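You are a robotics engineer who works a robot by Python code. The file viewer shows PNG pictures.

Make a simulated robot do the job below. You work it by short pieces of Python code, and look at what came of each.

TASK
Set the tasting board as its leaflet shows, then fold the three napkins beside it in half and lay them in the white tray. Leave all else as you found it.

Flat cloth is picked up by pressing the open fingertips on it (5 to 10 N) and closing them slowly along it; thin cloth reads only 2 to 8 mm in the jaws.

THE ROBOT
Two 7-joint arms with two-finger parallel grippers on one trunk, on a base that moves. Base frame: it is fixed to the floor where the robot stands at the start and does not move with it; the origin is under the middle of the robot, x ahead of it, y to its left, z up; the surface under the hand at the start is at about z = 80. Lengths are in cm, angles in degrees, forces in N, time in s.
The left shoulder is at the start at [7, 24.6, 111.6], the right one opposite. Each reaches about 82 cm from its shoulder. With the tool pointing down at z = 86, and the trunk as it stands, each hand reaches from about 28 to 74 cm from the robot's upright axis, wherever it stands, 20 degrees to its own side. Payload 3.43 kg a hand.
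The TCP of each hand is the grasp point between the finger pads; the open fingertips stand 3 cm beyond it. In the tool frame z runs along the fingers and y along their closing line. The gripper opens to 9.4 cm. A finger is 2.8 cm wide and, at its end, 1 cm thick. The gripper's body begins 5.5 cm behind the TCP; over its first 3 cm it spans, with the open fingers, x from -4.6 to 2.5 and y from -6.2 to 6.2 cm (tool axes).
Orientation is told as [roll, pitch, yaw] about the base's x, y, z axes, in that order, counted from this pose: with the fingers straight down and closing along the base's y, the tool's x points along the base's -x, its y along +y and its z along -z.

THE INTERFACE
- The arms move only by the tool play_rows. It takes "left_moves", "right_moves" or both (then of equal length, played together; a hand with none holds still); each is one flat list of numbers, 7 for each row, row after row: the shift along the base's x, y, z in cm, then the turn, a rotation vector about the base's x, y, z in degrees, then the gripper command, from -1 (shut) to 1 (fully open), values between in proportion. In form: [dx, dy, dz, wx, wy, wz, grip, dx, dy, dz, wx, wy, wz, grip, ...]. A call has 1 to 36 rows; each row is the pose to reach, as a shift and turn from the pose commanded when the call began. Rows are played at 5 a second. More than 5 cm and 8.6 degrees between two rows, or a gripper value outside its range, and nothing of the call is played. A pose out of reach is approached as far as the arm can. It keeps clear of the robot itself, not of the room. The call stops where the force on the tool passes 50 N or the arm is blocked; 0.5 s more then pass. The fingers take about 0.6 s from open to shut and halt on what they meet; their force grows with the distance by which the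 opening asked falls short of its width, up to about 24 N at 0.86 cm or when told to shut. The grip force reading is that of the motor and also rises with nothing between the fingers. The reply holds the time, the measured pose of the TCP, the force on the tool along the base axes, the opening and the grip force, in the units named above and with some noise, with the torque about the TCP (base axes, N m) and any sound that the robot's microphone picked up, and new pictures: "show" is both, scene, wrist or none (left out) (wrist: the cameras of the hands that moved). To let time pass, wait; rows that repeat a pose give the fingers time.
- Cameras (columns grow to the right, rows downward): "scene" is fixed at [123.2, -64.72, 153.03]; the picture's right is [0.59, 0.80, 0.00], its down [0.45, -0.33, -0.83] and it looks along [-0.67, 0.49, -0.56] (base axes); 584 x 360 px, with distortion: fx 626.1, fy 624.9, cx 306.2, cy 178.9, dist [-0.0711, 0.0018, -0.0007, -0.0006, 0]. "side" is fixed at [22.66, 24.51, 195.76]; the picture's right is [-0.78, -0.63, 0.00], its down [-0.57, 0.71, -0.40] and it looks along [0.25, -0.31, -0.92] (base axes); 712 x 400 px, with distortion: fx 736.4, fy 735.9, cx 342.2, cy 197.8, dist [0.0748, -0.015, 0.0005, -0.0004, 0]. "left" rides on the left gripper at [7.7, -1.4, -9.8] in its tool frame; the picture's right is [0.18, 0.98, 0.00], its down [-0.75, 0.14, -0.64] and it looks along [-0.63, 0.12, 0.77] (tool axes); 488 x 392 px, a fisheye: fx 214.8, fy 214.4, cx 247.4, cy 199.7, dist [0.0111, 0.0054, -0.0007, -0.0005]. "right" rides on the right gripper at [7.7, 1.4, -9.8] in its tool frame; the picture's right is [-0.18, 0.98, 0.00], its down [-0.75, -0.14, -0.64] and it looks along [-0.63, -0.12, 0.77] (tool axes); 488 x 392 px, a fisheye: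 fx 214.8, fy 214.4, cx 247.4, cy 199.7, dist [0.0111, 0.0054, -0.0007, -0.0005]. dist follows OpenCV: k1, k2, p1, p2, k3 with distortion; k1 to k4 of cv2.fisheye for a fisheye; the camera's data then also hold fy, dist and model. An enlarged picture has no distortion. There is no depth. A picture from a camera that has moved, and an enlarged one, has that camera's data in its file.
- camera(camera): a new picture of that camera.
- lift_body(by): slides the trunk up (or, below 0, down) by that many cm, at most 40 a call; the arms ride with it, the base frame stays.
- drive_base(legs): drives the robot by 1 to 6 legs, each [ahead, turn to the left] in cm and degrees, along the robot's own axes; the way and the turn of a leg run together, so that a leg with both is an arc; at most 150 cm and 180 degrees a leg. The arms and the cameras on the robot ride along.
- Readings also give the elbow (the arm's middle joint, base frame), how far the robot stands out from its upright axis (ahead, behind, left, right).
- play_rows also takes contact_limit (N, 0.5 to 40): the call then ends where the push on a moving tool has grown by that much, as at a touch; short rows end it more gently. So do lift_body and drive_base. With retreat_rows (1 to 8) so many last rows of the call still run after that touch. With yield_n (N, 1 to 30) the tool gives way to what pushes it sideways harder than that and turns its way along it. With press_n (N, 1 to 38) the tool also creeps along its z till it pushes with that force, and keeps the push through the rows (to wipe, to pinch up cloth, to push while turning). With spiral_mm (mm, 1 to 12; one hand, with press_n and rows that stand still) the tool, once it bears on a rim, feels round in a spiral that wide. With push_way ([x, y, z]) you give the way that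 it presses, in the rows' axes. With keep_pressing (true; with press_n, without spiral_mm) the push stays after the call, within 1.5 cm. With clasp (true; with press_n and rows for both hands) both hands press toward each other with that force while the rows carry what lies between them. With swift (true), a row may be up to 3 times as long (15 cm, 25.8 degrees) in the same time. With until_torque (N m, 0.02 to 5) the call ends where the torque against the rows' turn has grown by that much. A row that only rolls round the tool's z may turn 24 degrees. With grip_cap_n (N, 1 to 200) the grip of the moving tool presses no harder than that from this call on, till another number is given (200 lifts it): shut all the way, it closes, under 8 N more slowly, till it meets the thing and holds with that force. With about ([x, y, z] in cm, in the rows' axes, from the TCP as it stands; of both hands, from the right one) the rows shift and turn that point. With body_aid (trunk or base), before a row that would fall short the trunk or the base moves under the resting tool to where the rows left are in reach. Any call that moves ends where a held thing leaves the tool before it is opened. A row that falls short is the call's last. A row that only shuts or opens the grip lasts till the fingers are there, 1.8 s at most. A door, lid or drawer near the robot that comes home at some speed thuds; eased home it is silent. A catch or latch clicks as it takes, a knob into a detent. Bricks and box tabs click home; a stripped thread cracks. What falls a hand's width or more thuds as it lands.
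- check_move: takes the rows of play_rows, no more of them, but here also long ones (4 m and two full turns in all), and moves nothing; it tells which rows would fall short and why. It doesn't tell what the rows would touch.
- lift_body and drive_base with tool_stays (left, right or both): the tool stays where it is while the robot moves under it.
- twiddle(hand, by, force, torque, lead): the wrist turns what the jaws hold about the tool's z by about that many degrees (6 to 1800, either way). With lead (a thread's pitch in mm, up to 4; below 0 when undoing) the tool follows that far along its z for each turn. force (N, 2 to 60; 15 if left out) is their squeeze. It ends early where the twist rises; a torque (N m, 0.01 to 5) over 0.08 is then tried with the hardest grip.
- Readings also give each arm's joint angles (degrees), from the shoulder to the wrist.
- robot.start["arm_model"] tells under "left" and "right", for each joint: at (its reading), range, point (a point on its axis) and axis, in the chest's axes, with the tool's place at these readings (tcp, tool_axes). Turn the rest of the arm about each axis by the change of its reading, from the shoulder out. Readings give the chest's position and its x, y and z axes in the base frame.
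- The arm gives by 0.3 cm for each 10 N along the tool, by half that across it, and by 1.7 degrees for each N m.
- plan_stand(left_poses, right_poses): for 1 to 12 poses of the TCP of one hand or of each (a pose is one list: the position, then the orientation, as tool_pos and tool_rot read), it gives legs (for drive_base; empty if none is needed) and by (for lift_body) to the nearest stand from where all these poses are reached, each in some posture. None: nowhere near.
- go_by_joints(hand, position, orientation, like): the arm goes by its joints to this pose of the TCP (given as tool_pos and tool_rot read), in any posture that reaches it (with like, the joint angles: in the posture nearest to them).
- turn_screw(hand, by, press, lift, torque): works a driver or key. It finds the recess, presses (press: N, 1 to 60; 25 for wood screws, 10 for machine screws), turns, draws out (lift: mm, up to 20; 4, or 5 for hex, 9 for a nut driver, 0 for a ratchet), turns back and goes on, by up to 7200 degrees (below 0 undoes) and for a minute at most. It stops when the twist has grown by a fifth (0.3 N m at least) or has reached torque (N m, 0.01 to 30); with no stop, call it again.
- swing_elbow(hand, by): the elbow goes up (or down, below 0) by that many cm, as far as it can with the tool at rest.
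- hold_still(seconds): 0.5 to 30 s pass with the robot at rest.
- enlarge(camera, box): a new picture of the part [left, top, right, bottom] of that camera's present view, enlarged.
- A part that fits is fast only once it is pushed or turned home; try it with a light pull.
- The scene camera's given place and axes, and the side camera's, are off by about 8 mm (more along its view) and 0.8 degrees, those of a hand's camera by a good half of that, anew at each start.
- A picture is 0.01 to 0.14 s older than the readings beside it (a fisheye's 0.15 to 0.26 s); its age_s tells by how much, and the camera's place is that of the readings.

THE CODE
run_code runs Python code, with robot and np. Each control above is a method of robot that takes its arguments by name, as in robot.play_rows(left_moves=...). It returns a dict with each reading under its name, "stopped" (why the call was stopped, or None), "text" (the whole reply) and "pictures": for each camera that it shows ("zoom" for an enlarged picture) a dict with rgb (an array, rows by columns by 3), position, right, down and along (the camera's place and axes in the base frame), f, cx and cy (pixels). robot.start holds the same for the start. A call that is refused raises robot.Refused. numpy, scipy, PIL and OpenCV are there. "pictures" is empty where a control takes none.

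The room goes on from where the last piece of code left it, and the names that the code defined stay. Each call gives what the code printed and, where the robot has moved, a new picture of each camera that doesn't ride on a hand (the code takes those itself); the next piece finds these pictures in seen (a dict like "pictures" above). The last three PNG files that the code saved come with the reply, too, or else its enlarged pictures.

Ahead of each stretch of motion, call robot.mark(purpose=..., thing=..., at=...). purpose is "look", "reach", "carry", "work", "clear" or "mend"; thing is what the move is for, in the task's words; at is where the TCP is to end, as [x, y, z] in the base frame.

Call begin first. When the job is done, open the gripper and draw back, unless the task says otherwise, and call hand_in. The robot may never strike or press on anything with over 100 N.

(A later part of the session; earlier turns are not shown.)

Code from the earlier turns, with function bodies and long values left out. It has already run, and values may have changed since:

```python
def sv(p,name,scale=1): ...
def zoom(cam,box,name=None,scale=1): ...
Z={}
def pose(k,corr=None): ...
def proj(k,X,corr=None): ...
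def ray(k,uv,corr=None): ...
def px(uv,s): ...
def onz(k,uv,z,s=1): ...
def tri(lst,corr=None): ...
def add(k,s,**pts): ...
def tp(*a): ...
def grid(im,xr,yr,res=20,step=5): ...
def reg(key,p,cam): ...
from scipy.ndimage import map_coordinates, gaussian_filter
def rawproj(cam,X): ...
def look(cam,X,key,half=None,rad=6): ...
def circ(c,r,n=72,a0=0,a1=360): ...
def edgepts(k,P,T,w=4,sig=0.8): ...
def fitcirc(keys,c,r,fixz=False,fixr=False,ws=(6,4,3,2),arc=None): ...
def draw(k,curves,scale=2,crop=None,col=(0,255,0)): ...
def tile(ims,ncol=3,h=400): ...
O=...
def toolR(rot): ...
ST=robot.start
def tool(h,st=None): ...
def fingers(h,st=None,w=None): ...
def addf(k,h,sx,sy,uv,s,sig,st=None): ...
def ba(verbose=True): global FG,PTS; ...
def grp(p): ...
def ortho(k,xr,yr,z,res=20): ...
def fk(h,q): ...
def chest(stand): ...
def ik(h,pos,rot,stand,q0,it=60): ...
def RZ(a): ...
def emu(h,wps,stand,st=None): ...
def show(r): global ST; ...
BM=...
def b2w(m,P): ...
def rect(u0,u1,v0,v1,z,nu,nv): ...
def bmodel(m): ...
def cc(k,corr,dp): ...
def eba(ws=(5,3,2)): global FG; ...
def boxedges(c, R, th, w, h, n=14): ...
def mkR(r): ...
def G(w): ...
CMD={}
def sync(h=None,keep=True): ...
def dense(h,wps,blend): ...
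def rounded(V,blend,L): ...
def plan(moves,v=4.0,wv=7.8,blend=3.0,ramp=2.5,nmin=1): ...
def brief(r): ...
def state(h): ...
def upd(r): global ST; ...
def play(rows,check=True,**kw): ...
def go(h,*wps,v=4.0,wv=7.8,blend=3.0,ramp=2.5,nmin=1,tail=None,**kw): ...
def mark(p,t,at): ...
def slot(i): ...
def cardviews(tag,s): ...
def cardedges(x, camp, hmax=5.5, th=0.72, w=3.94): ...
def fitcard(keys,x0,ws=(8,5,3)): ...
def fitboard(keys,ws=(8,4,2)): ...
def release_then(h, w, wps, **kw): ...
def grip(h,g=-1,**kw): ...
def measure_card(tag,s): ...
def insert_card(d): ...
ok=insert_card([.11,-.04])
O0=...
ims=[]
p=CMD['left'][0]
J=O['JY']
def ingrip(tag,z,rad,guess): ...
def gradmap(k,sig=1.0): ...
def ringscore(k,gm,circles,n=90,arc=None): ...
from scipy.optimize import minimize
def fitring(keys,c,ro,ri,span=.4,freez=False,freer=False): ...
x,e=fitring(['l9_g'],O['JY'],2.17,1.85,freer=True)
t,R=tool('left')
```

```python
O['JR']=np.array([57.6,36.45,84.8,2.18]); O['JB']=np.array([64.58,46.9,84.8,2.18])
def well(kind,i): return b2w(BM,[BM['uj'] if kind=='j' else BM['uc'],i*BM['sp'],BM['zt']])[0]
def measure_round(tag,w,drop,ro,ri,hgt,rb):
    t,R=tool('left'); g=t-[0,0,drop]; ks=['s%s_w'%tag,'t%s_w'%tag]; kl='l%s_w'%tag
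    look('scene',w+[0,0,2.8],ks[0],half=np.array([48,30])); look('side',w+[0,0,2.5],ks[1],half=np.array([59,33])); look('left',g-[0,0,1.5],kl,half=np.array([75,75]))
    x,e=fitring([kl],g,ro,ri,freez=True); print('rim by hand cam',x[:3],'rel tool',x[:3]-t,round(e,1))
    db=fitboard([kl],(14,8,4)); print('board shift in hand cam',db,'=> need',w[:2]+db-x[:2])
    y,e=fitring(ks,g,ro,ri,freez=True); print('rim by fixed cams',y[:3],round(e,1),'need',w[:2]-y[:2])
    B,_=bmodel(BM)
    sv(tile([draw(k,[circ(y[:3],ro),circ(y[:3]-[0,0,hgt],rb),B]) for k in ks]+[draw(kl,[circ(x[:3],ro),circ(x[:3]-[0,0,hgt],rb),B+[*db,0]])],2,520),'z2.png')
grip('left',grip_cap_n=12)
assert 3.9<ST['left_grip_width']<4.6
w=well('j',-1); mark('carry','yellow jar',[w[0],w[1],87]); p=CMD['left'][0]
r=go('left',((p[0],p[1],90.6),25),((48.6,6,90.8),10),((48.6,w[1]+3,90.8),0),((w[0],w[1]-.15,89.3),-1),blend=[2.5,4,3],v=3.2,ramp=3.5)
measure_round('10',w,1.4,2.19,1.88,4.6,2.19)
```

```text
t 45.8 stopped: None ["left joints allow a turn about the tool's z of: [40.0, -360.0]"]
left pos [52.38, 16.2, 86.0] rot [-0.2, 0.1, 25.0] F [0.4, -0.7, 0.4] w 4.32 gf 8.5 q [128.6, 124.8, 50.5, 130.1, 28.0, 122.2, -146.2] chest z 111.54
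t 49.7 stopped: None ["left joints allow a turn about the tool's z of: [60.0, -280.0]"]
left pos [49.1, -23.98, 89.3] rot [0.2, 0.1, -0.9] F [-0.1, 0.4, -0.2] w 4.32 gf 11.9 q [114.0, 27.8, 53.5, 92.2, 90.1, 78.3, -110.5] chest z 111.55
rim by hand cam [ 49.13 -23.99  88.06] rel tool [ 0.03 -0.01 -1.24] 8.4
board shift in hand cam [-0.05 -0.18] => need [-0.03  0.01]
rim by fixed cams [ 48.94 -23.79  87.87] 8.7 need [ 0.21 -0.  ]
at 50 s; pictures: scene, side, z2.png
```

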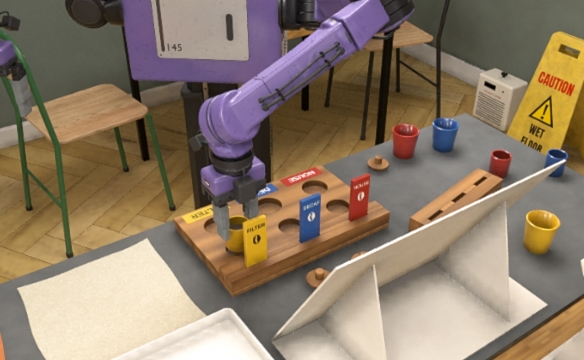

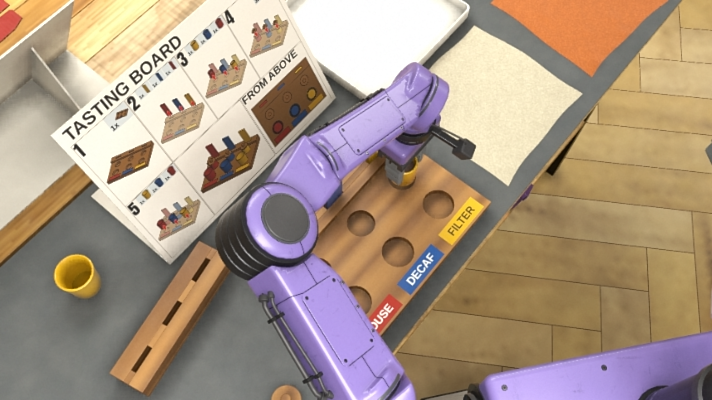

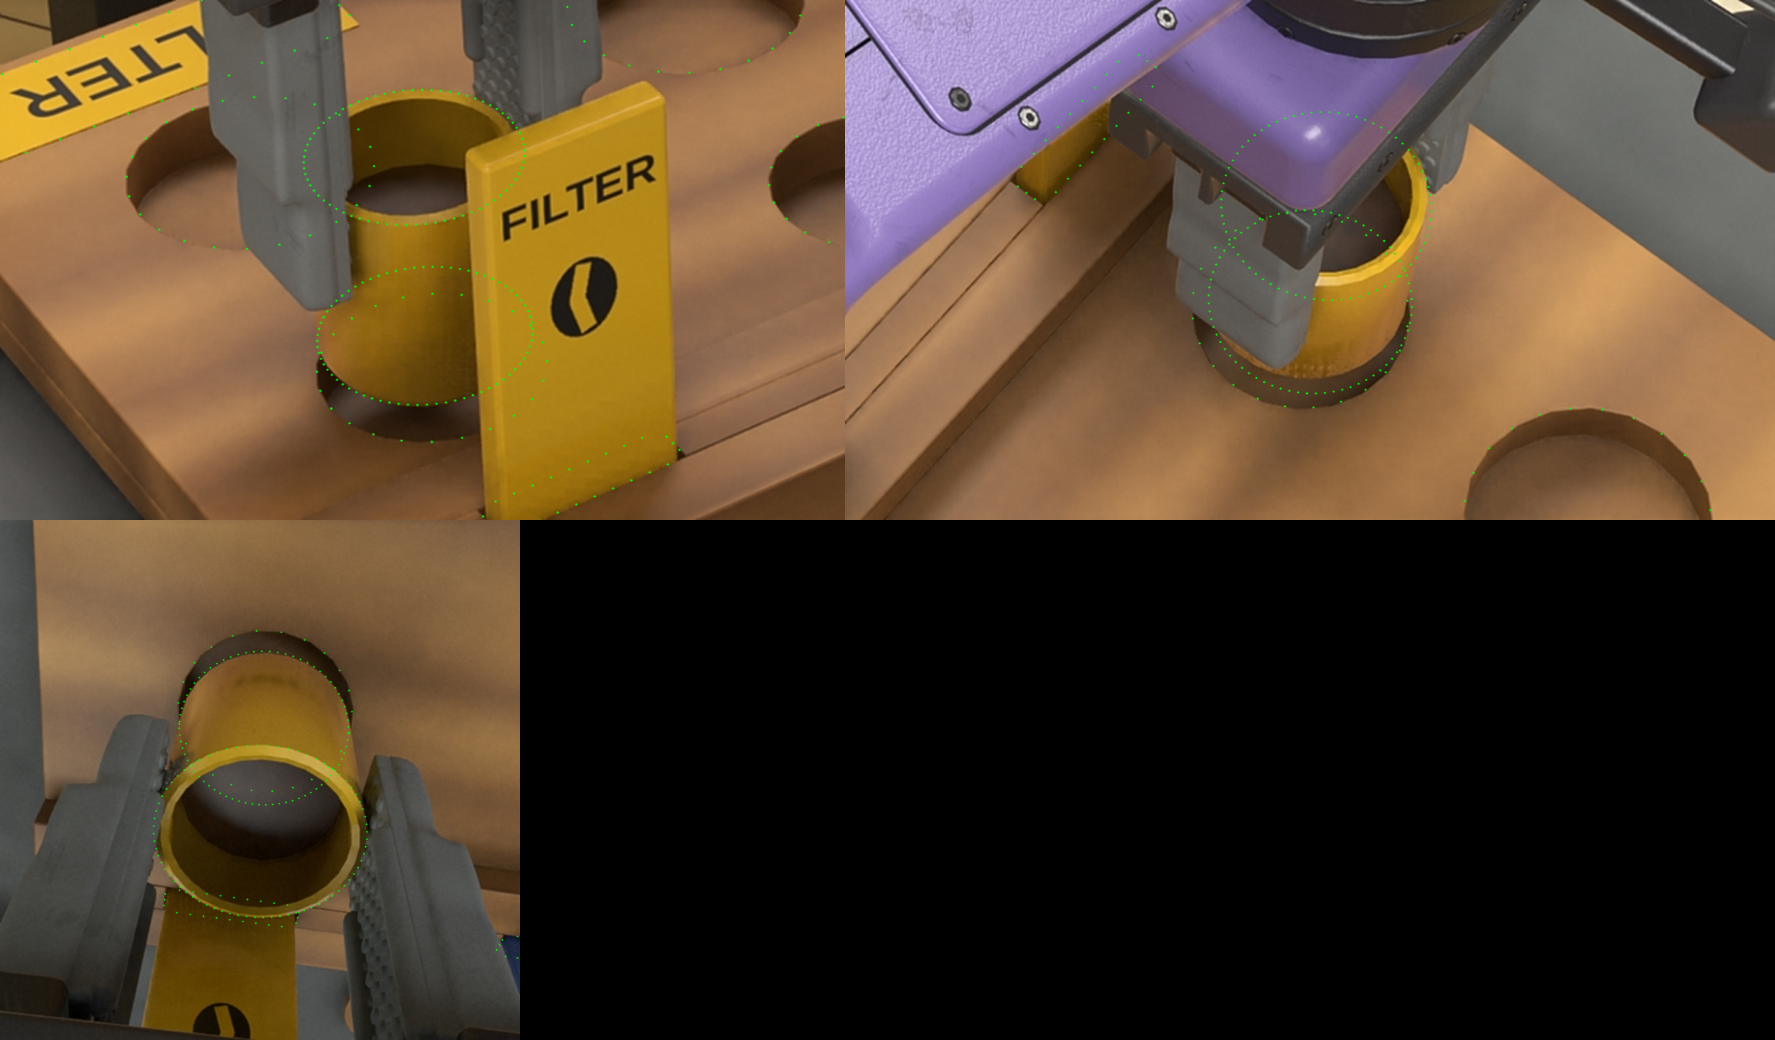

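```python
def lower(d,z,v=0.55,lim=4):
    p=CMD['left'][0]+[d[0],d[1],0]
    return go('left',((p[0],p[1],p[2]-.35),None),((p[0],p[1],z),None),v=v,blend=.15,ramp=1.5,contact_limit=lim)
r=lower([0,0],86.6,v=.5)
look('scene',w+[0,0,2.8],'s11',half=np.array([48,30])); look('left',w+[0,0,1],'l11',half=np.array([75,75]))
sv(tile([Z[k]['rgb'] for k in('s11','l11')],2,450),'z2.png')
```

```text
t 51.7 stopped: stopped in row 7 (left hand): the force on the tool changed by as much as was asked; the commanded pose now lies on the row's line, as far along as the tool got ["left joints allow a turn about the tool's z of: [60.0, -280.0]", "stopped in row 7 (left hand): the force on the tool changed by as much as was asked; the commanded pose now lies on the row's line, as far along as the tool got"]
left pos [49.13, -23.98, 87.21] rot [0.1, 0.1, -0.9] F [0.1, 0.1, 0.2] w 4.32 gf 11.9 q [111.6, 27.3, 53.0, 91.5, 89.3, 76.0, -109.4] chest z 111.55
at 52 s; pictures: scene, side, z2.png
```

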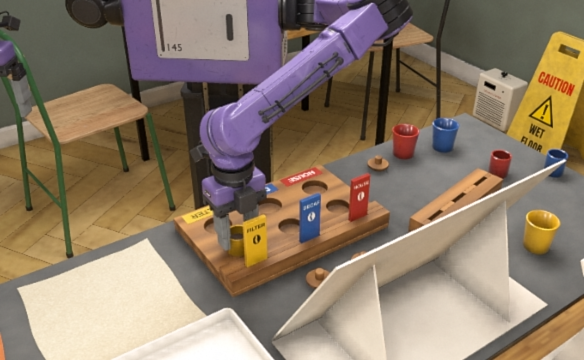

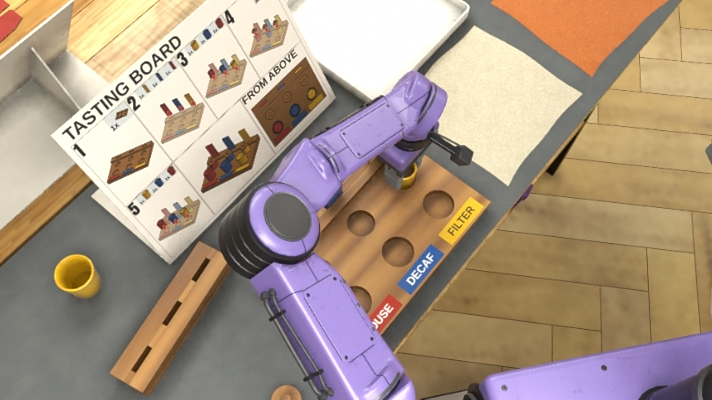

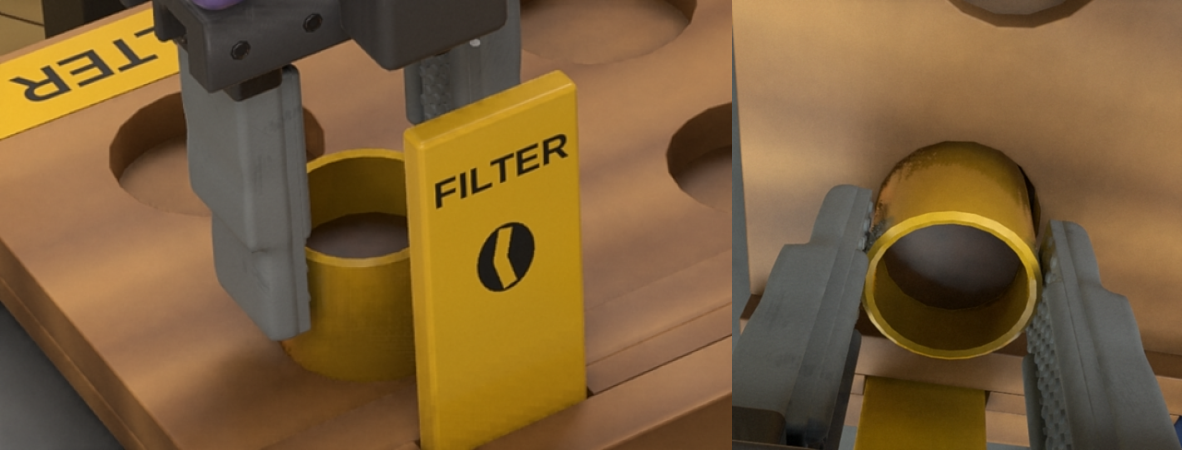

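```python
p=CMD['left'][0]; J=O['JB']
mark('clear','yellow jar',[p[0],p[1],91])
r=release_then('left',6.2,[((p[0]-.1,p[1],91),None)],v=3,ramp=1.5)
mark('reach','blue jar',[J[0],J[1],86])
r=go('left',((49,p[1]+3,92.3),0),((50,7,93),20),((J[0],J[1]-.12,93),55,G(6.4)),((J[0],J[1]-.12,86),55),blend=[2,8,3.5],v=4.2,ramp=3)
def ingrip(tag,guess,ro,ri):
    k='l%s_g'%tag; look('left',guess[:3],k,half=np.array([75,75]))
    x,e=fitring([k],np.array(guess[:3])-[0,0,.05],ro,ri,span=.55); t,R=tool('left')
    print('rim',x[:3],round(e,1),'in tool',(x[:3]-t)@R,'base',x[:3]-t); sv(draw(k,[circ(x[:3],ro),circ(x[:3],ri)]+fingers('left'),1.2),'z2.png'); return x[:3]-t
d=ingrip('12',J,2.16,1.85)
```

```text
t 53.4 stopped: None ["left joints allow a turn about the tool's z of: [60.0, -280.0]"]
left pos [49.02, -23.93, 90.98] rot [0.1, 0.1, -0.9] F [-0.5, 0.2, -0.6] w 6.21 gf 0.1 q [115.8, 28.2, 54.1, 92.6, 90.6, 80.2, -111.5] chest z 111.55
t 58.3 stopped: None ["left joints allow a turn about the tool's z of: [10.0, -360.0]"]
left pos [64.54, 46.8, 85.96] rot [-0.2, -0.1, 55.0] F [-0.3, -0.4, 0.8] w 6.21 gf 0.1 q [120.0, 117.8, 69.1, 70.5, 39.4, 110.7, -166.1] chest z 111.53
rim [64.4  46.9  84.75] 8.4 in tool [-0.    0.18  1.21] base [-0.14  0.1  -1.21]
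at 58 s; pictures: scene, side, z2.png
```

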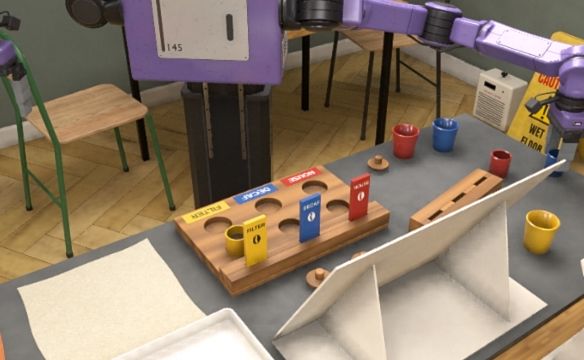

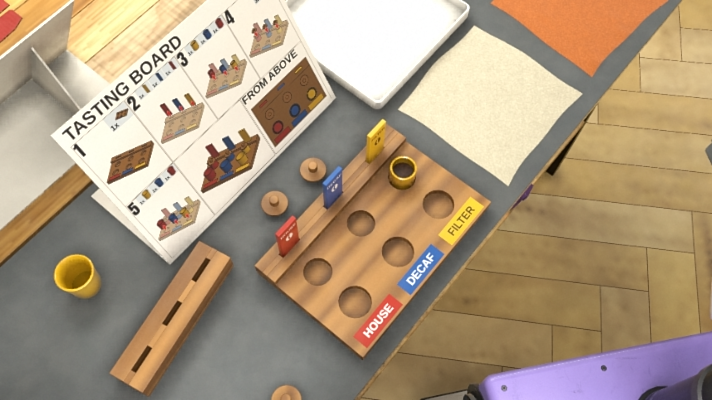

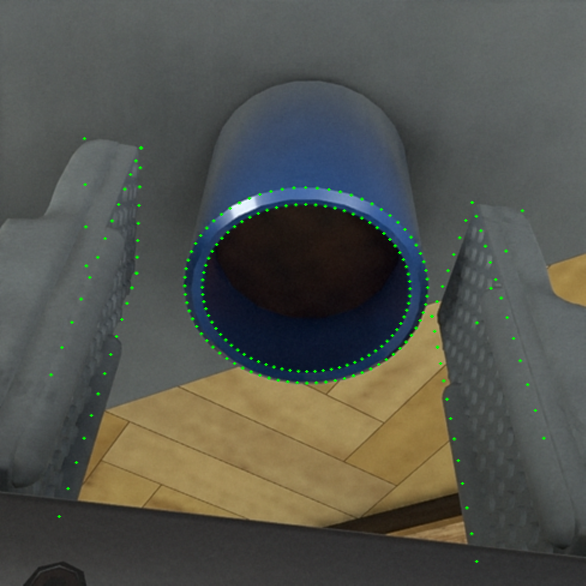

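```python
def grip(h,g=-1,d=(0,0,0),**kw):
    return play({h:np.array([[*d,0,0,0,g]],float)},check=False,**kw)
def measure_round(tag,w,drop,ro,ri,hgt,rb):
    t,R=tool('left'); g=t-[0,0,drop]; ks=['s%s_w'%tag,'t%s_w'%tag]; kl='l%s_w'%tag
    look('scene',w+[0,0,2.8],ks[0],half=np.array([48,30])); look('side',w+[0,0,2.5],ks[1],half=np.array([59,33])); look('left',g-[0,0,1.5],kl,half=np.array([80,80]))
    x,e=fitring([kl],g,ro,ri,freez=True); print('rim by hand cam',x[:3],'rel tool',x[:3]-t,round(e,1))
    db=fitboard([kl],(14,8,4)); need=w[:2]+db-x[:2]; print('board shift in hand cam',db,'=> need',need)
    y=x[:3]-[*db,0]
    B,_=bmodel(BM)
    sv(tile([draw(k,[circ(y[:3],ro),circ(y[:3]-[0,0,hgt],rb),B]) for k in ks]+[draw(kl,[circ(x[:3],ro),circ(x[:3]-[0,0,hgt],rb),B+[*db,0]])],3,430),'z2.png')
    return need
grip('left',d=(-.11,.08,0),grip_cap_n=12)
assert 3.9<ST['left_grip_width']<4.6
w=well('j',0); mark('carry','blue jar',[w[0],w[1],87.2]); p=CMD['left'][0]
r=go('left',((p[0],p[1],93.2),55),((56,30,93.2),40),((49,7,91.5),12),((48.9,w[1]+3,90.8),0),((w[0]+.02,w[1]-.16,89.3),-1),blend=[3,6,5,3],v=3.5,ramp=3.5)
need=measure_round('13',w,1.25,2.19,1.88,4.6,2.19)
```

```text
t 59.4 stopped: None ["left joints allow a turn about the tool's z of: [10.0, -360.0]"]
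left pos [64.46, 46.9, 85.98] rot [-0.3, -0.1, 55.0] F [0.0, -0.9, 1.1] w 4.25 gf 11.5 q [119.9, 117.9, 69.2, 70.5, 39.4, 110.7, -166.3] chest z 111.53
t 64.5 stopped: None ["left joints allow a turn about the tool's z of: [60.0, -290.0]"]
left pos [49.35, -12.98, 89.27] rot [0.0, 0.1, -0.9] F [-0.4, -0.4, -1.3] w 4.22 gf 11.7 q [114.0, 52.8, 57.3, 113.2, 73.4, 86.1, -111.2] chest z 111.48
rim by hand cam [ 49.43 -12.99  88.01] rel tool [ 0.08 -0.01 -1.26] 7.3
board shift in hand cam [-0.04 -0.19] => need [-0.1  -0.02]
at 65 s; pictures: scene, side, z2.png
```

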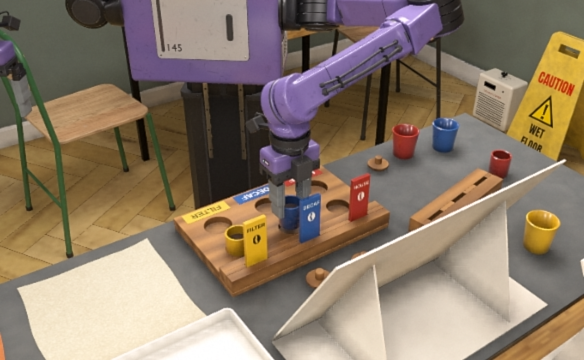

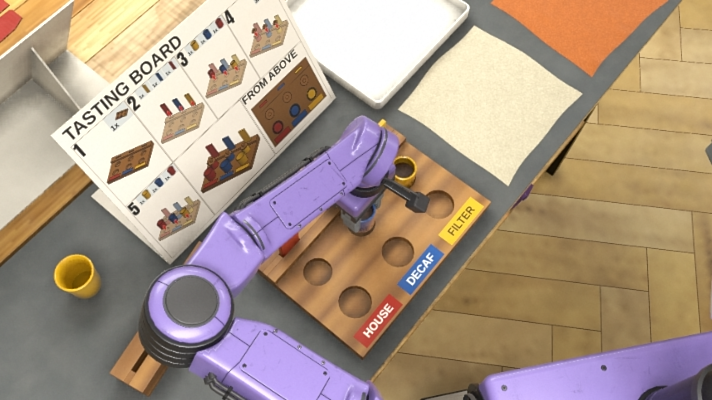

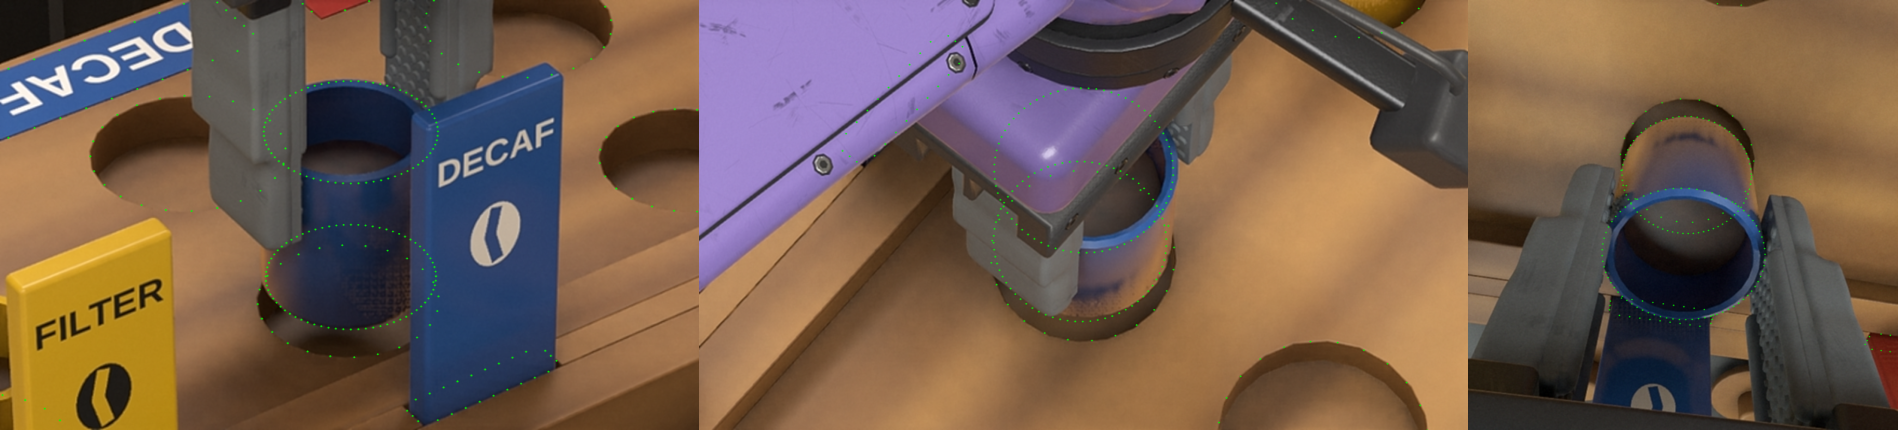

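```python
r=lower(need*.9,86.75,v=.5); assert ST['left_tool_pos'][2]<87.45
p=CMD['left'][0]; J=O['JR']
mark('clear','blue jar',[p[0],p[1],91])
r=release_then('left',6.2,[((p[0]-.1,p[1],91),None)],v=3,ramp=1.5)
mark('reach','red jar',[J[0],J[1],86])
r=go('left',((49,p[1]+3,92.3),0),((50,7,92.5),18),((J[0]-.08,J[1]-.08,92.5),52),((J[0]-.08,J[1]-.08,86),52),blend=[2,8,3.5],v=4.2,ramp=3)
d=ingrip('14',J,2.16,1.85)
```

```text
t 66.6 stopped: stopped in row 7 (left hand): the force on the tool changed by as much as was asked; the commanded pose now lies on the row's line, as far along as the tool got ["left joints allow a turn about the tool's z of: [60.0, -290.0]", "stopped in row 7 (left hand): the force on the tool changed by as much as was asked; the commanded pose now lies on the row's line, as far along as the tool got"]
left pos [49.27, -12.98, 87.18] rot [0.0, 0.1, -0.9] F [-0.1, -0.1, 0.3] w 4.22 gf 11.3 q [111.5, 52.1, 56.5, 112.8, 72.3, 83.2, -109.5] chest z 111.47
t 68.1 stopped: None ["left joints allow a turn about the tool's z of: [60.0, -290.0]"]
left pos [49.19, -13.02, 90.99] rot [-0.1, 0.1, -0.9] F [-0.1, -0.1, -0.1] w 6.23 gf 0.0 q [116.3, 52.9, 57.5, 113.7, 74.5, 88.0, -112.1] chest z 111.48
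t 71.9 stopped: None ["left joints allow a turn about the tool's z of: [30.0, -360.0]"]
left pos [57.51, 36.42, 86.0] rot [-0.2, -0.2, 52.1] F [-0.2, -0.3, -0.1] w 6.23 gf 0.1 q [119.9, 133.1, 69.8, 104.9, 30.3, 119.9, -154.9] chest z 111.44
rim [57.52 36.37 84.75] 8.3 in tool [ 0.03 -0.03  1.25] base [ 0.01 -0.05 -1.25]
at 72 s; pictures: scene, side, z2.png
```

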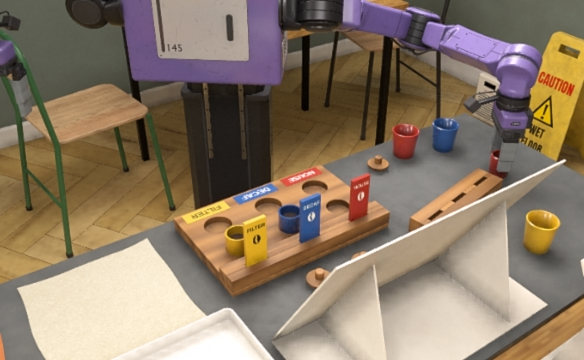

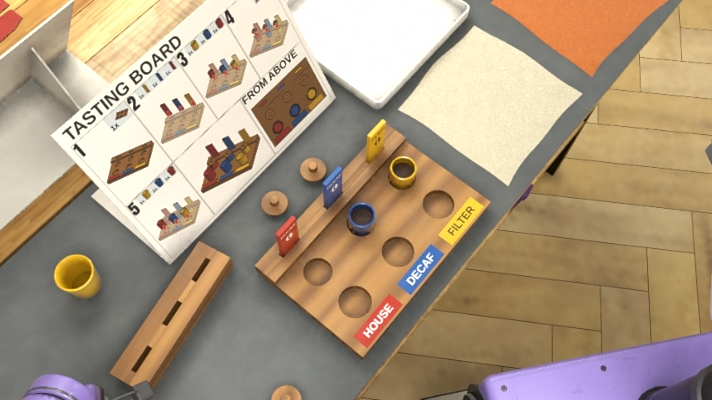

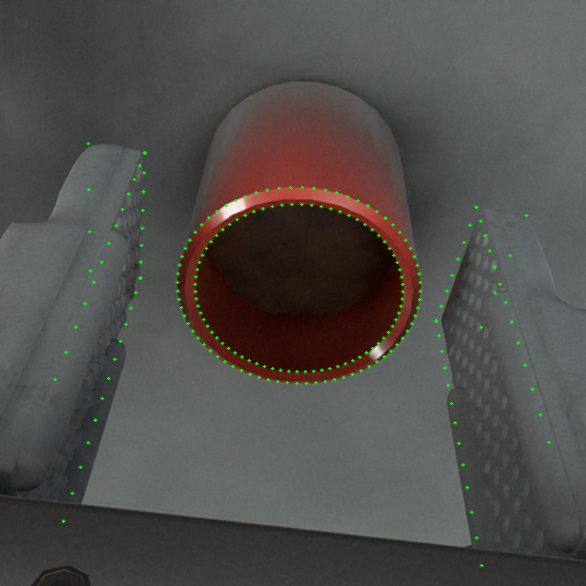

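```python
grip('left',grip_cap_n=12)
assert 3.9<ST['left_grip_width']<4.6
w=well('j',1); mark('carry','red jar',[w[0],w[1],87.2]); p=CMD['left'][0]
r=go('left',((p[0],p[1],91.8),52),((52,24,91.8),36),((49.1,w[1]+4,90.8),3),((w[0]-.06,w[1]-.18,89.3),-1),blend=[3,6,3],v=3.5,ramp=3.5)
need=measure_round('15',w,1.25,2.19,1.88,4.6,2.19)
```

```text
t 73.2 stopped: None ["left joints allow a turn about the tool's z of: [30.0, -360.0]"]
left pos [57.57, 36.37, 86.03] rot [-0.2, -0.2, 52.1] F [1.2, 0.6, 0.8] w 4.26 gf 11.2 q [119.9, 133.0, 69.7, 104.9, 30.3, 119.9, -154.7] chest z 111.44
t 76.9 stopped: None ["left joints allow a turn about the tool's z of: [50.0, -290.0]"]
left pos [49.53, -2.0, 89.28] rot [-0.1, 0.1, -0.9] F [0.5, 0.2, -0.9] w 4.25 gf 11.5 q [129.8, 76.4, 42.1, 127.9, 63.9, 92.7, -121.2] chest z 111.47
rim by hand cam [49.58 -2.   87.98] rel tool [ 0.05 -0.   -1.3 ] 7.2
board shift in hand cam [-0.07 -0.19] => need [-0.05 -0.02]
at 77 s; pictures: scene, side, z2.png
```

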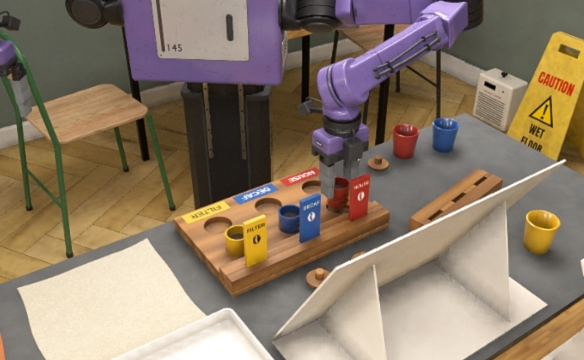

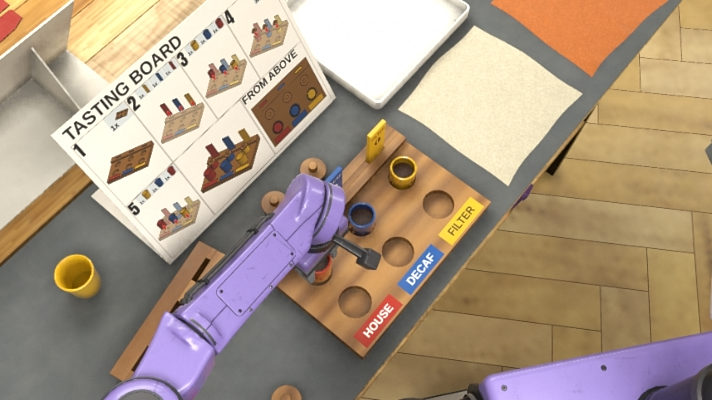

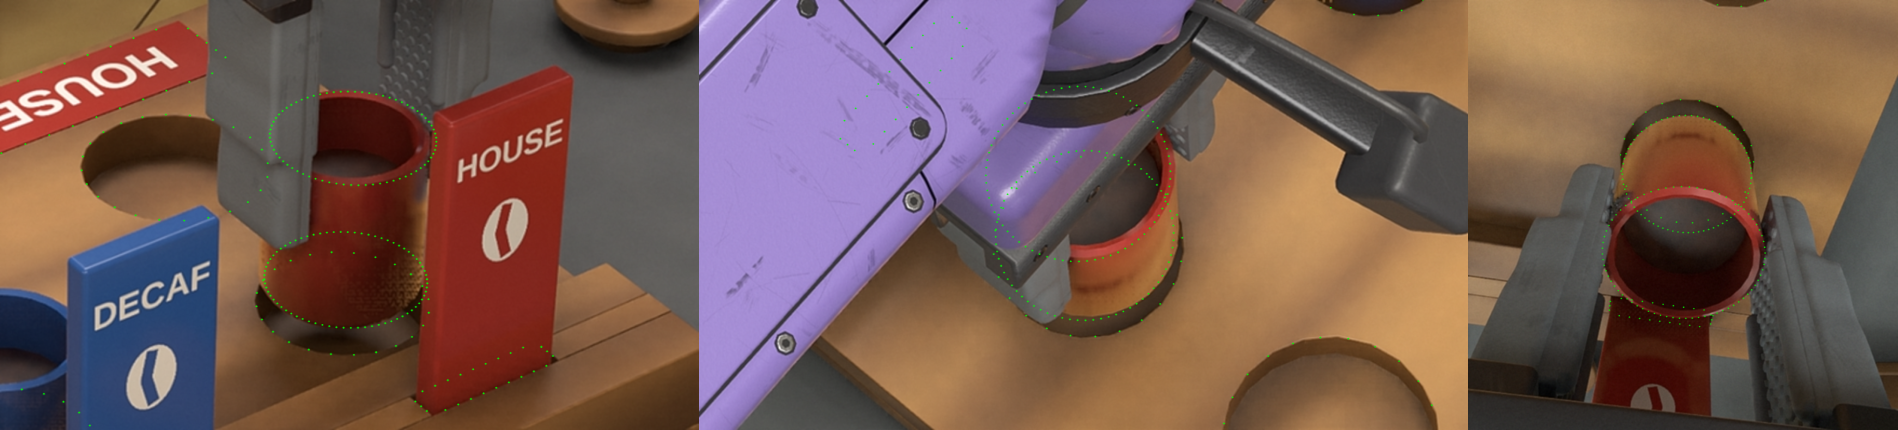

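```python
r=lower(need*.9,86.75,v=.5); assert ST['left_tool_pos'][2]<87.45
ims=[]; LD={}
for n,keys,g in[('L1',['s_L1','l0_L1'],(40.7,16.4)),('L2',['s_L2','t_L2'],(62.4,-16.05)),('L3',['t_L3'],(63.35,-7.05))]:
    x,e=fitring(keys,(*g,81.2),2.4,0,freez=len(keys)>1,freer=True); LD[n]=x; print(n,x,e)
    for k in keys:
        im=draw(k,[circ(x[:3],x[3],36),circ((x[0],x[1],82.9),.75,18),circ((x[0],x[1],x[2]),.75,18),circ((x[0],x[1],80.2),1.7,24)],3)
        u=(proj(k,x[:3])[0]*3).astype(int); im=np.pad(im,((400,400),(400,400),(0,0))); ims.append(im[u[1]+100:u[1]+700,u[0]+100:u[0]+700])
sv(tile(ims,3,500),'z1.png')
t,R=tool('left'); cp,Rc=pose('l15_w'); cp=t+R@[7.7,-1.4,-9.8]
look('scene',cp,'s_cam',half=np.array([55,34])); look('side',cp,'t_cam',half=np.array([59,33]))
def boxpts(c,R,lo,hi,n=10):
    P=[]; s=np.linspace(0,1,n)
    for ax in range(3):
        o=[i for i in range(3) if i!=ax]
        for a in(lo[o[0]],hi[o[0]]):
            for b in(lo[o[1]],hi[o[1]]):
                q=np.zeros((n,3)); q[:,ax]=lo[ax]+s*(hi[ax]-lo[ax]); q[:,o[0]]=a; q[:,o[1]]=b; P.append(q)
    return c+np.vstack(P)@R.T
Rcam=pose('l15_w')[1]
HB=boxpts(cp,Rcam,(-1.3,-1.3,-2.6),(1.3,1.3,0))
sv(tile([draw(k,[HB]) for k in('s_cam','t_cam')],2,480),'z2.png')
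```

```text
t 78.9 stopped: stopped in row 7 (left hand): the force on the tool changed by as much as was asked; the commanded pose now lies on the row's line, as far along as the tool got ["left joints allow a turn about the tool's z of: [50.0, -290.0]", "stopped in row 7 (left hand): the force on the tool changed by as much as was asked; the commanded pose now lies on the row's line, as far along as the tool got"]
left pos [49.54, -2.0, 87.23] rot [-0.1, 0.0, -0.9] F [0.2, -0.8, 0.7] w 4.25 gf 11.3 q [127.1, 75.6, 41.0, 127.4, 63.1, 88.7, -119.1] chest z 111.46
L1 [40.65 16.52 81.1   2.27  0.  ] 8.580392320914516
L2 [ 62.42 -16.    81.19   2.25   0.  ] 7.881269103123574
L3 [63.43 -7.01 81.2   2.26  0.  ] 4.804209197521168
at 79 s; pictures: scene, side, z1.png, z2.png
```

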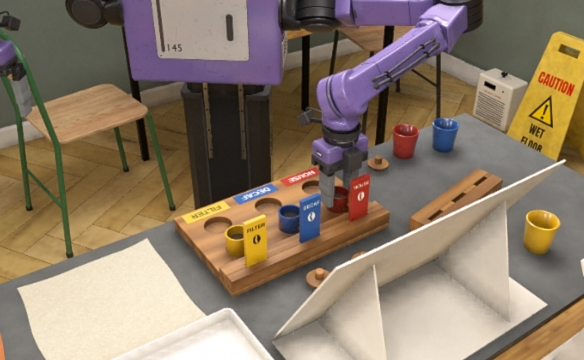

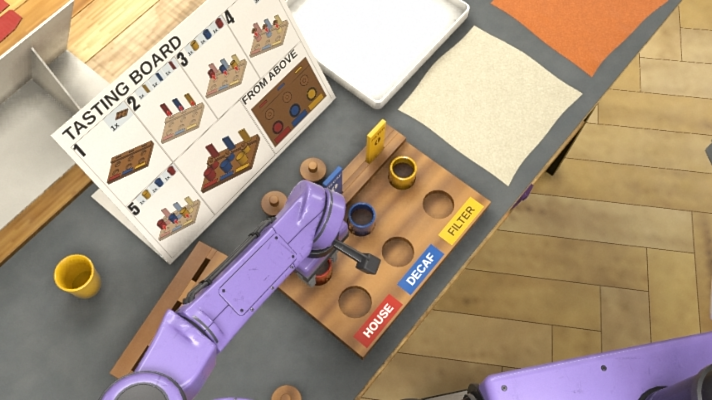

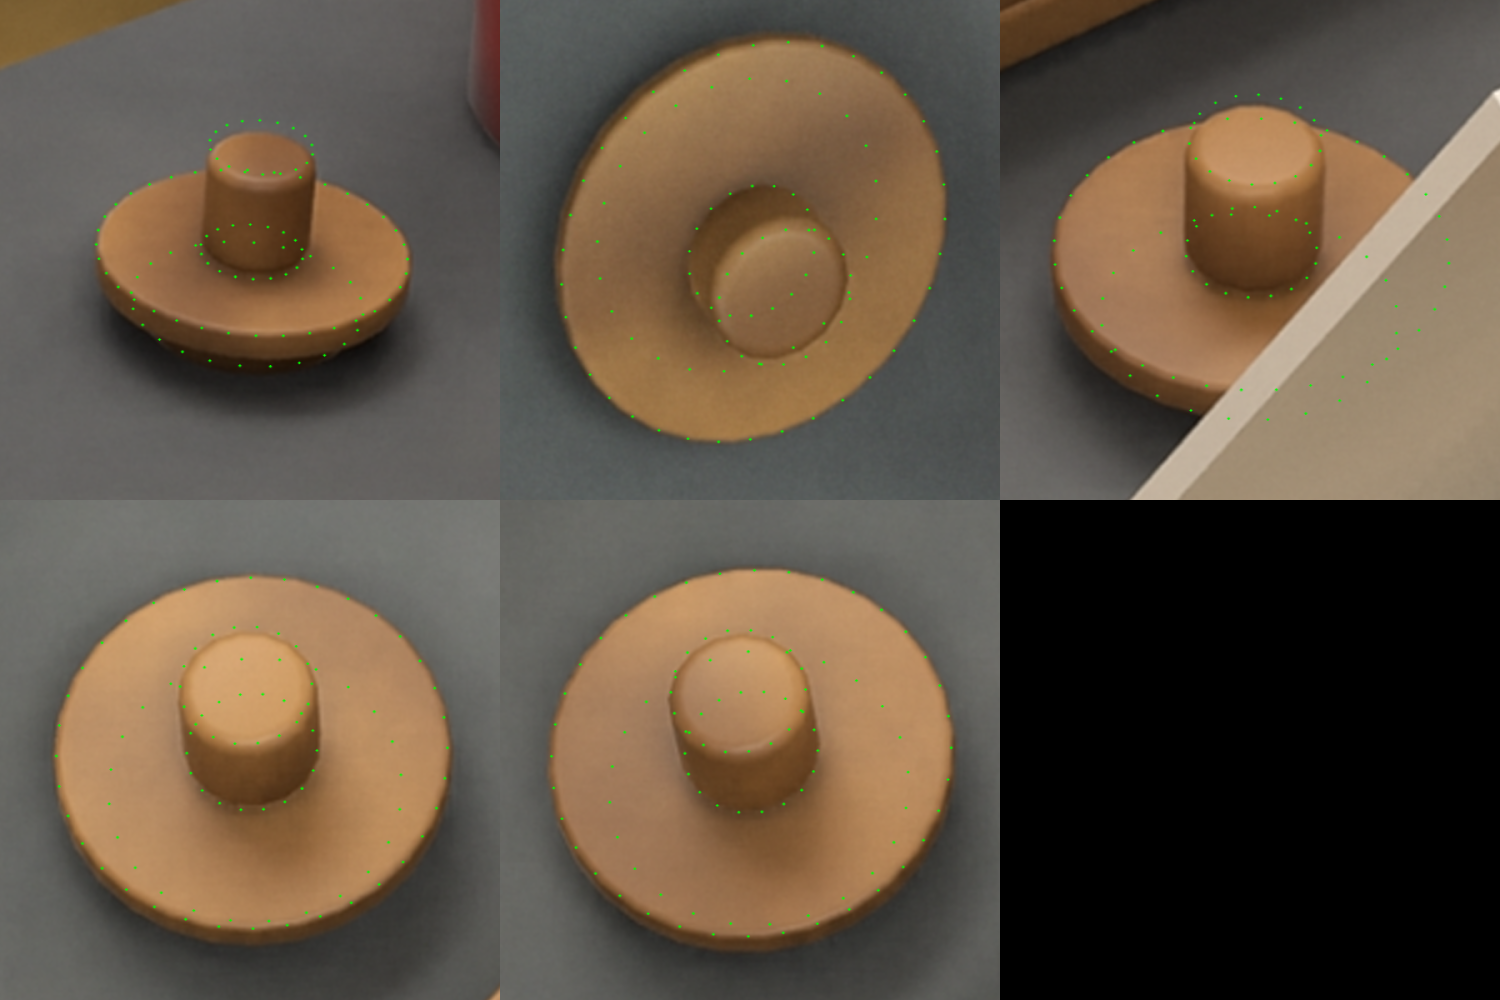

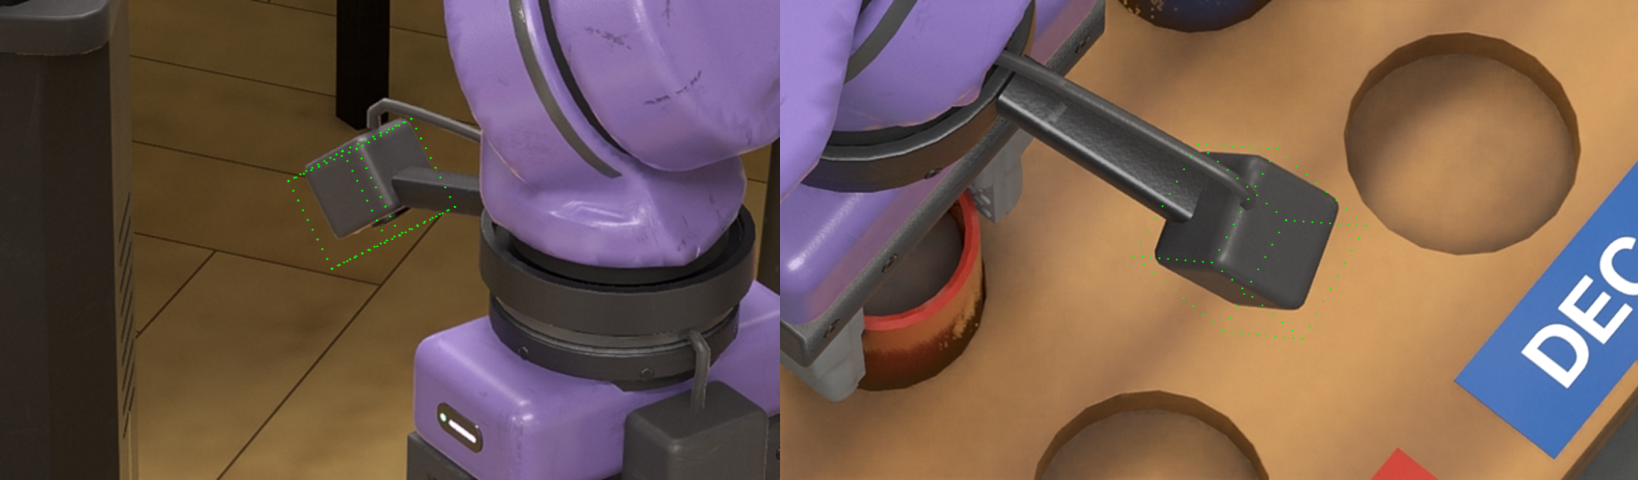

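```python
p=CMD['left'][0]
mark('clear','red jar',[p[0],p[1],p[2]+12.5])
grip('left',G(6.2))
r=robot.lift_body(by=12.5); upd(r); brief(r); sync(); state('left'); print(ST['trunk travel left (down, up)'])
L=LD['L3']; mark('reach','lid',[L[0],L[1],84.55])
r=go('left',((L[0]-.05,L[1]-.17,99.3),0,G(3.4)),((L[0]-.05,L[1]-.17,84.55),0),blend=4,v=3.5,ramp=3.5,contact_limit=None) if False else go('left',((L[0]-.05,L[1]-.17,99.3),0,G(3.4)),((L[0]-.05,L[1]-.17,84.6),0),blend=4,v=3.5,ramp=3.5)
def lidgrip(tag,L):
    k='l%s_g'%tag; look('left',[L[0],L[1],82],k,half=np.array([65,65]))
    x,e=fitring([k],(L[0],L[1]-.15,81.15),2.25,0,span=.4); t,R=tool('left')
    print('disc',x[:3],round(e,1),'rel',x[:3]-t); sv(draw(k,[circ(x[:3],2.25),circ(x[:3]+[0,0,1.55],.72,24)]+fingers('left'),1.3),'z2.png'); return x[:3]-t
d=lidgrip('16',L)
```

```text
t 79.5 stopped: None ["left joints allow a turn about the tool's z of: [50.0, -290.0]"]
left pos [49.55, -2.0, 87.21] rot [-0.1, 0.0, -0.9] F [0.2, -0.7, 0.2] w 6.25 gf 0.1 q [127.0, 75.6, 41.0, 127.4, 63.1, 88.6, -119.0] chest z 111.47
t 81.6 stopped: None []
left pos [49.54, -2.01, 99.73] rot [-0.1, 0.0, -0.9] F [0.1, -0.3, -0.8] w 6.25 gf 0.0 q [126.7, 75.7, 41.3, 127.4, 63.0, 88.8, -119.1] chest z 123.97
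[-82.0, 2.0]
t 84.2 stopped: None ["left joints allow a turn about the tool's z of: [40.0, -300.0]"]
left pos [63.3, -7.15, 84.59] rot [-0.2, -0.1, -0.4] F [0.5, -0.1, 0.5] w 3.45 gf 0.0 q [93.7, 48.7, 48.9, 80.6, 83.7, 61.6, -129.7] chest z 123.97
disc [63.32 -7.01 81.15] 2.6 rel [ 0.02  0.14 -3.44]
at 84 s; pictures: scene, side, z2.png
```

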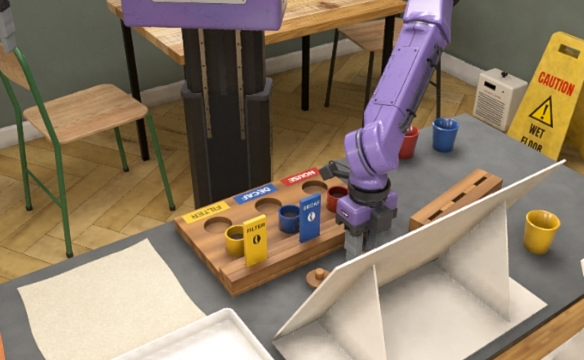

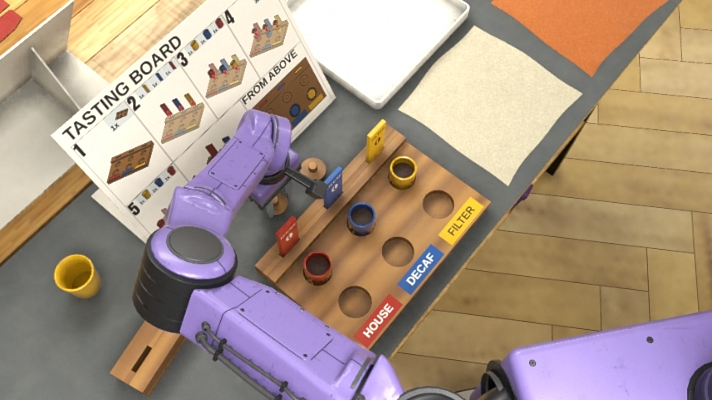

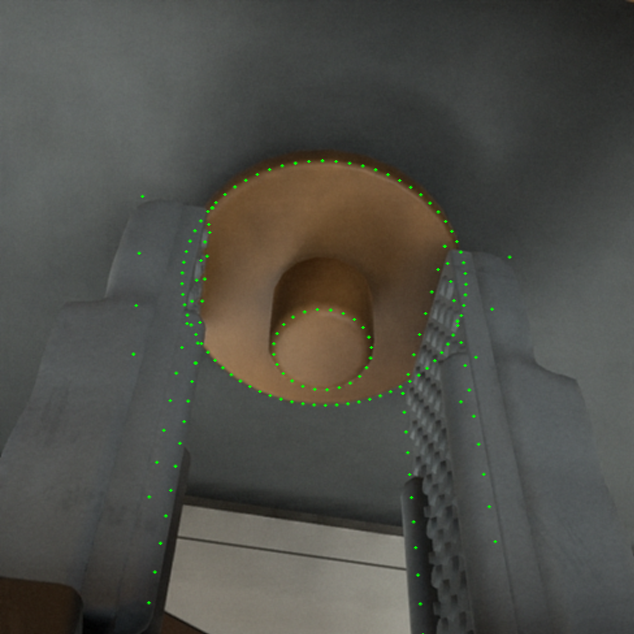

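```python
JP={}
for n,i in(('Y',-1),('B',0),('R',1)):
    w=well('j',i); look('side',w+[0,0,3],'t_j'+n,half=np.array([59,33])); look('scene',w+[0,0,3],'s_j'+n,half=np.array([48,30]))
    x,e=fitring(['t_j'+n],w+[0,0,3.42],2.19,1.88,span=.25); JP[n]=x[:3]; print(n,x[:3],x[:2]-w[:2],round(e,1), fitring(['t_j'+n,'s_j'+n],x,2.19,1.88,span=.1,freez=True)[0][:3])
grip('left',d=(.02,.1,0),grip_cap_n=10)
assert 1.1<ST['left_grip_width']<1.8
def lidview(tag,J):
    t,R=tool('left'); g=t-[0,0,3.42]; kl='l%s_w'%tag; ks='s%s_w'%tag
    look('left',g-[0,0,1],kl,half=np.array([75,75])); look('scene',J+[0,0,1],ks,half=np.array([48,30])); look('side',J+[0,0,1],'t'+ks[1:],half=np.array([59,33]))
    x,e=fitring([kl],g,2.25,0,span=.3); db=fitboard([kl],(14,8,4)); need=J[:2]+db-x[:2]
    print('disc rel tool',x[:3]-t,'board shift',db,'need',need); y=x[:3]-[*db,0]
    sv(tile([draw(k,[circ(y,2.25),circ(y-[0,0,1],1.7),circ(J,2.19,36)]) for k in(ks,'t'+ks[1:])]+[draw(kl,[circ(x[:3],2.25),circ(J+[*db,0],2.19,36),bmodel(BM)[0]+[*db,0]])],3,430),'z2.png'); return need
J=JP['B']; mark('carry','lid',[J[0],J[1],89.8]); p=CMD['left'][0]
r=go('left',((p[0],p[1],99.2),0),((J[0]-.3,J[1]-.1,99.2),-1),((J[0]-.05,J[1]-.18,91.3),-1),blend=[4,2.5],v=3.5,ramp=3.5)
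need=lidview('17',J)
```

```text
Y [ 49.18 -23.9   85.99] [ 0.02 -0.11] 12.5 [ 49.19 -23.91  85.97]
B [ 49.35 -12.94  85.99] [-0.03 -0.12] 9.8 [ 49.35 -12.95  85.97]
R [49.61 -1.98 85.99] [ 0.02 -0.15] 8.3 [49.61 -1.98 85.99]
t 85.5 stopped: None ["left joints allow a turn about the tool's z of: [40.0, -300.0]"]
left pos [63.39, -7.08, 84.64] rot [-0.2, -0.1, -0.4] F [1.0, 0.0, 0.7] w 1.5 gf 9.0 q [93.8, 48.8, 48.9, 80.5, 83.8, 61.6, -129.9] chest z 123.97
t 88.7 stopped: None ["left joints allow a turn about the tool's z of: [70.0, -320.0]"]
left pos [49.24, -13.1, 91.34] rot [-0.2, 0.1, -1.4] F [-0.3, 0.2, 0.3] w 1.5 gf 8.0 q [105.1, 46.5, 49.3, 108.1, 72.4, 68.8, -103.0] chest z 123.87
disc rel tool [-0.15 -0.06 -3.42] board shift [-0.04 -0.06] need [0.22 0.16]
at 89 s; pictures: scene, side, z2.png
```

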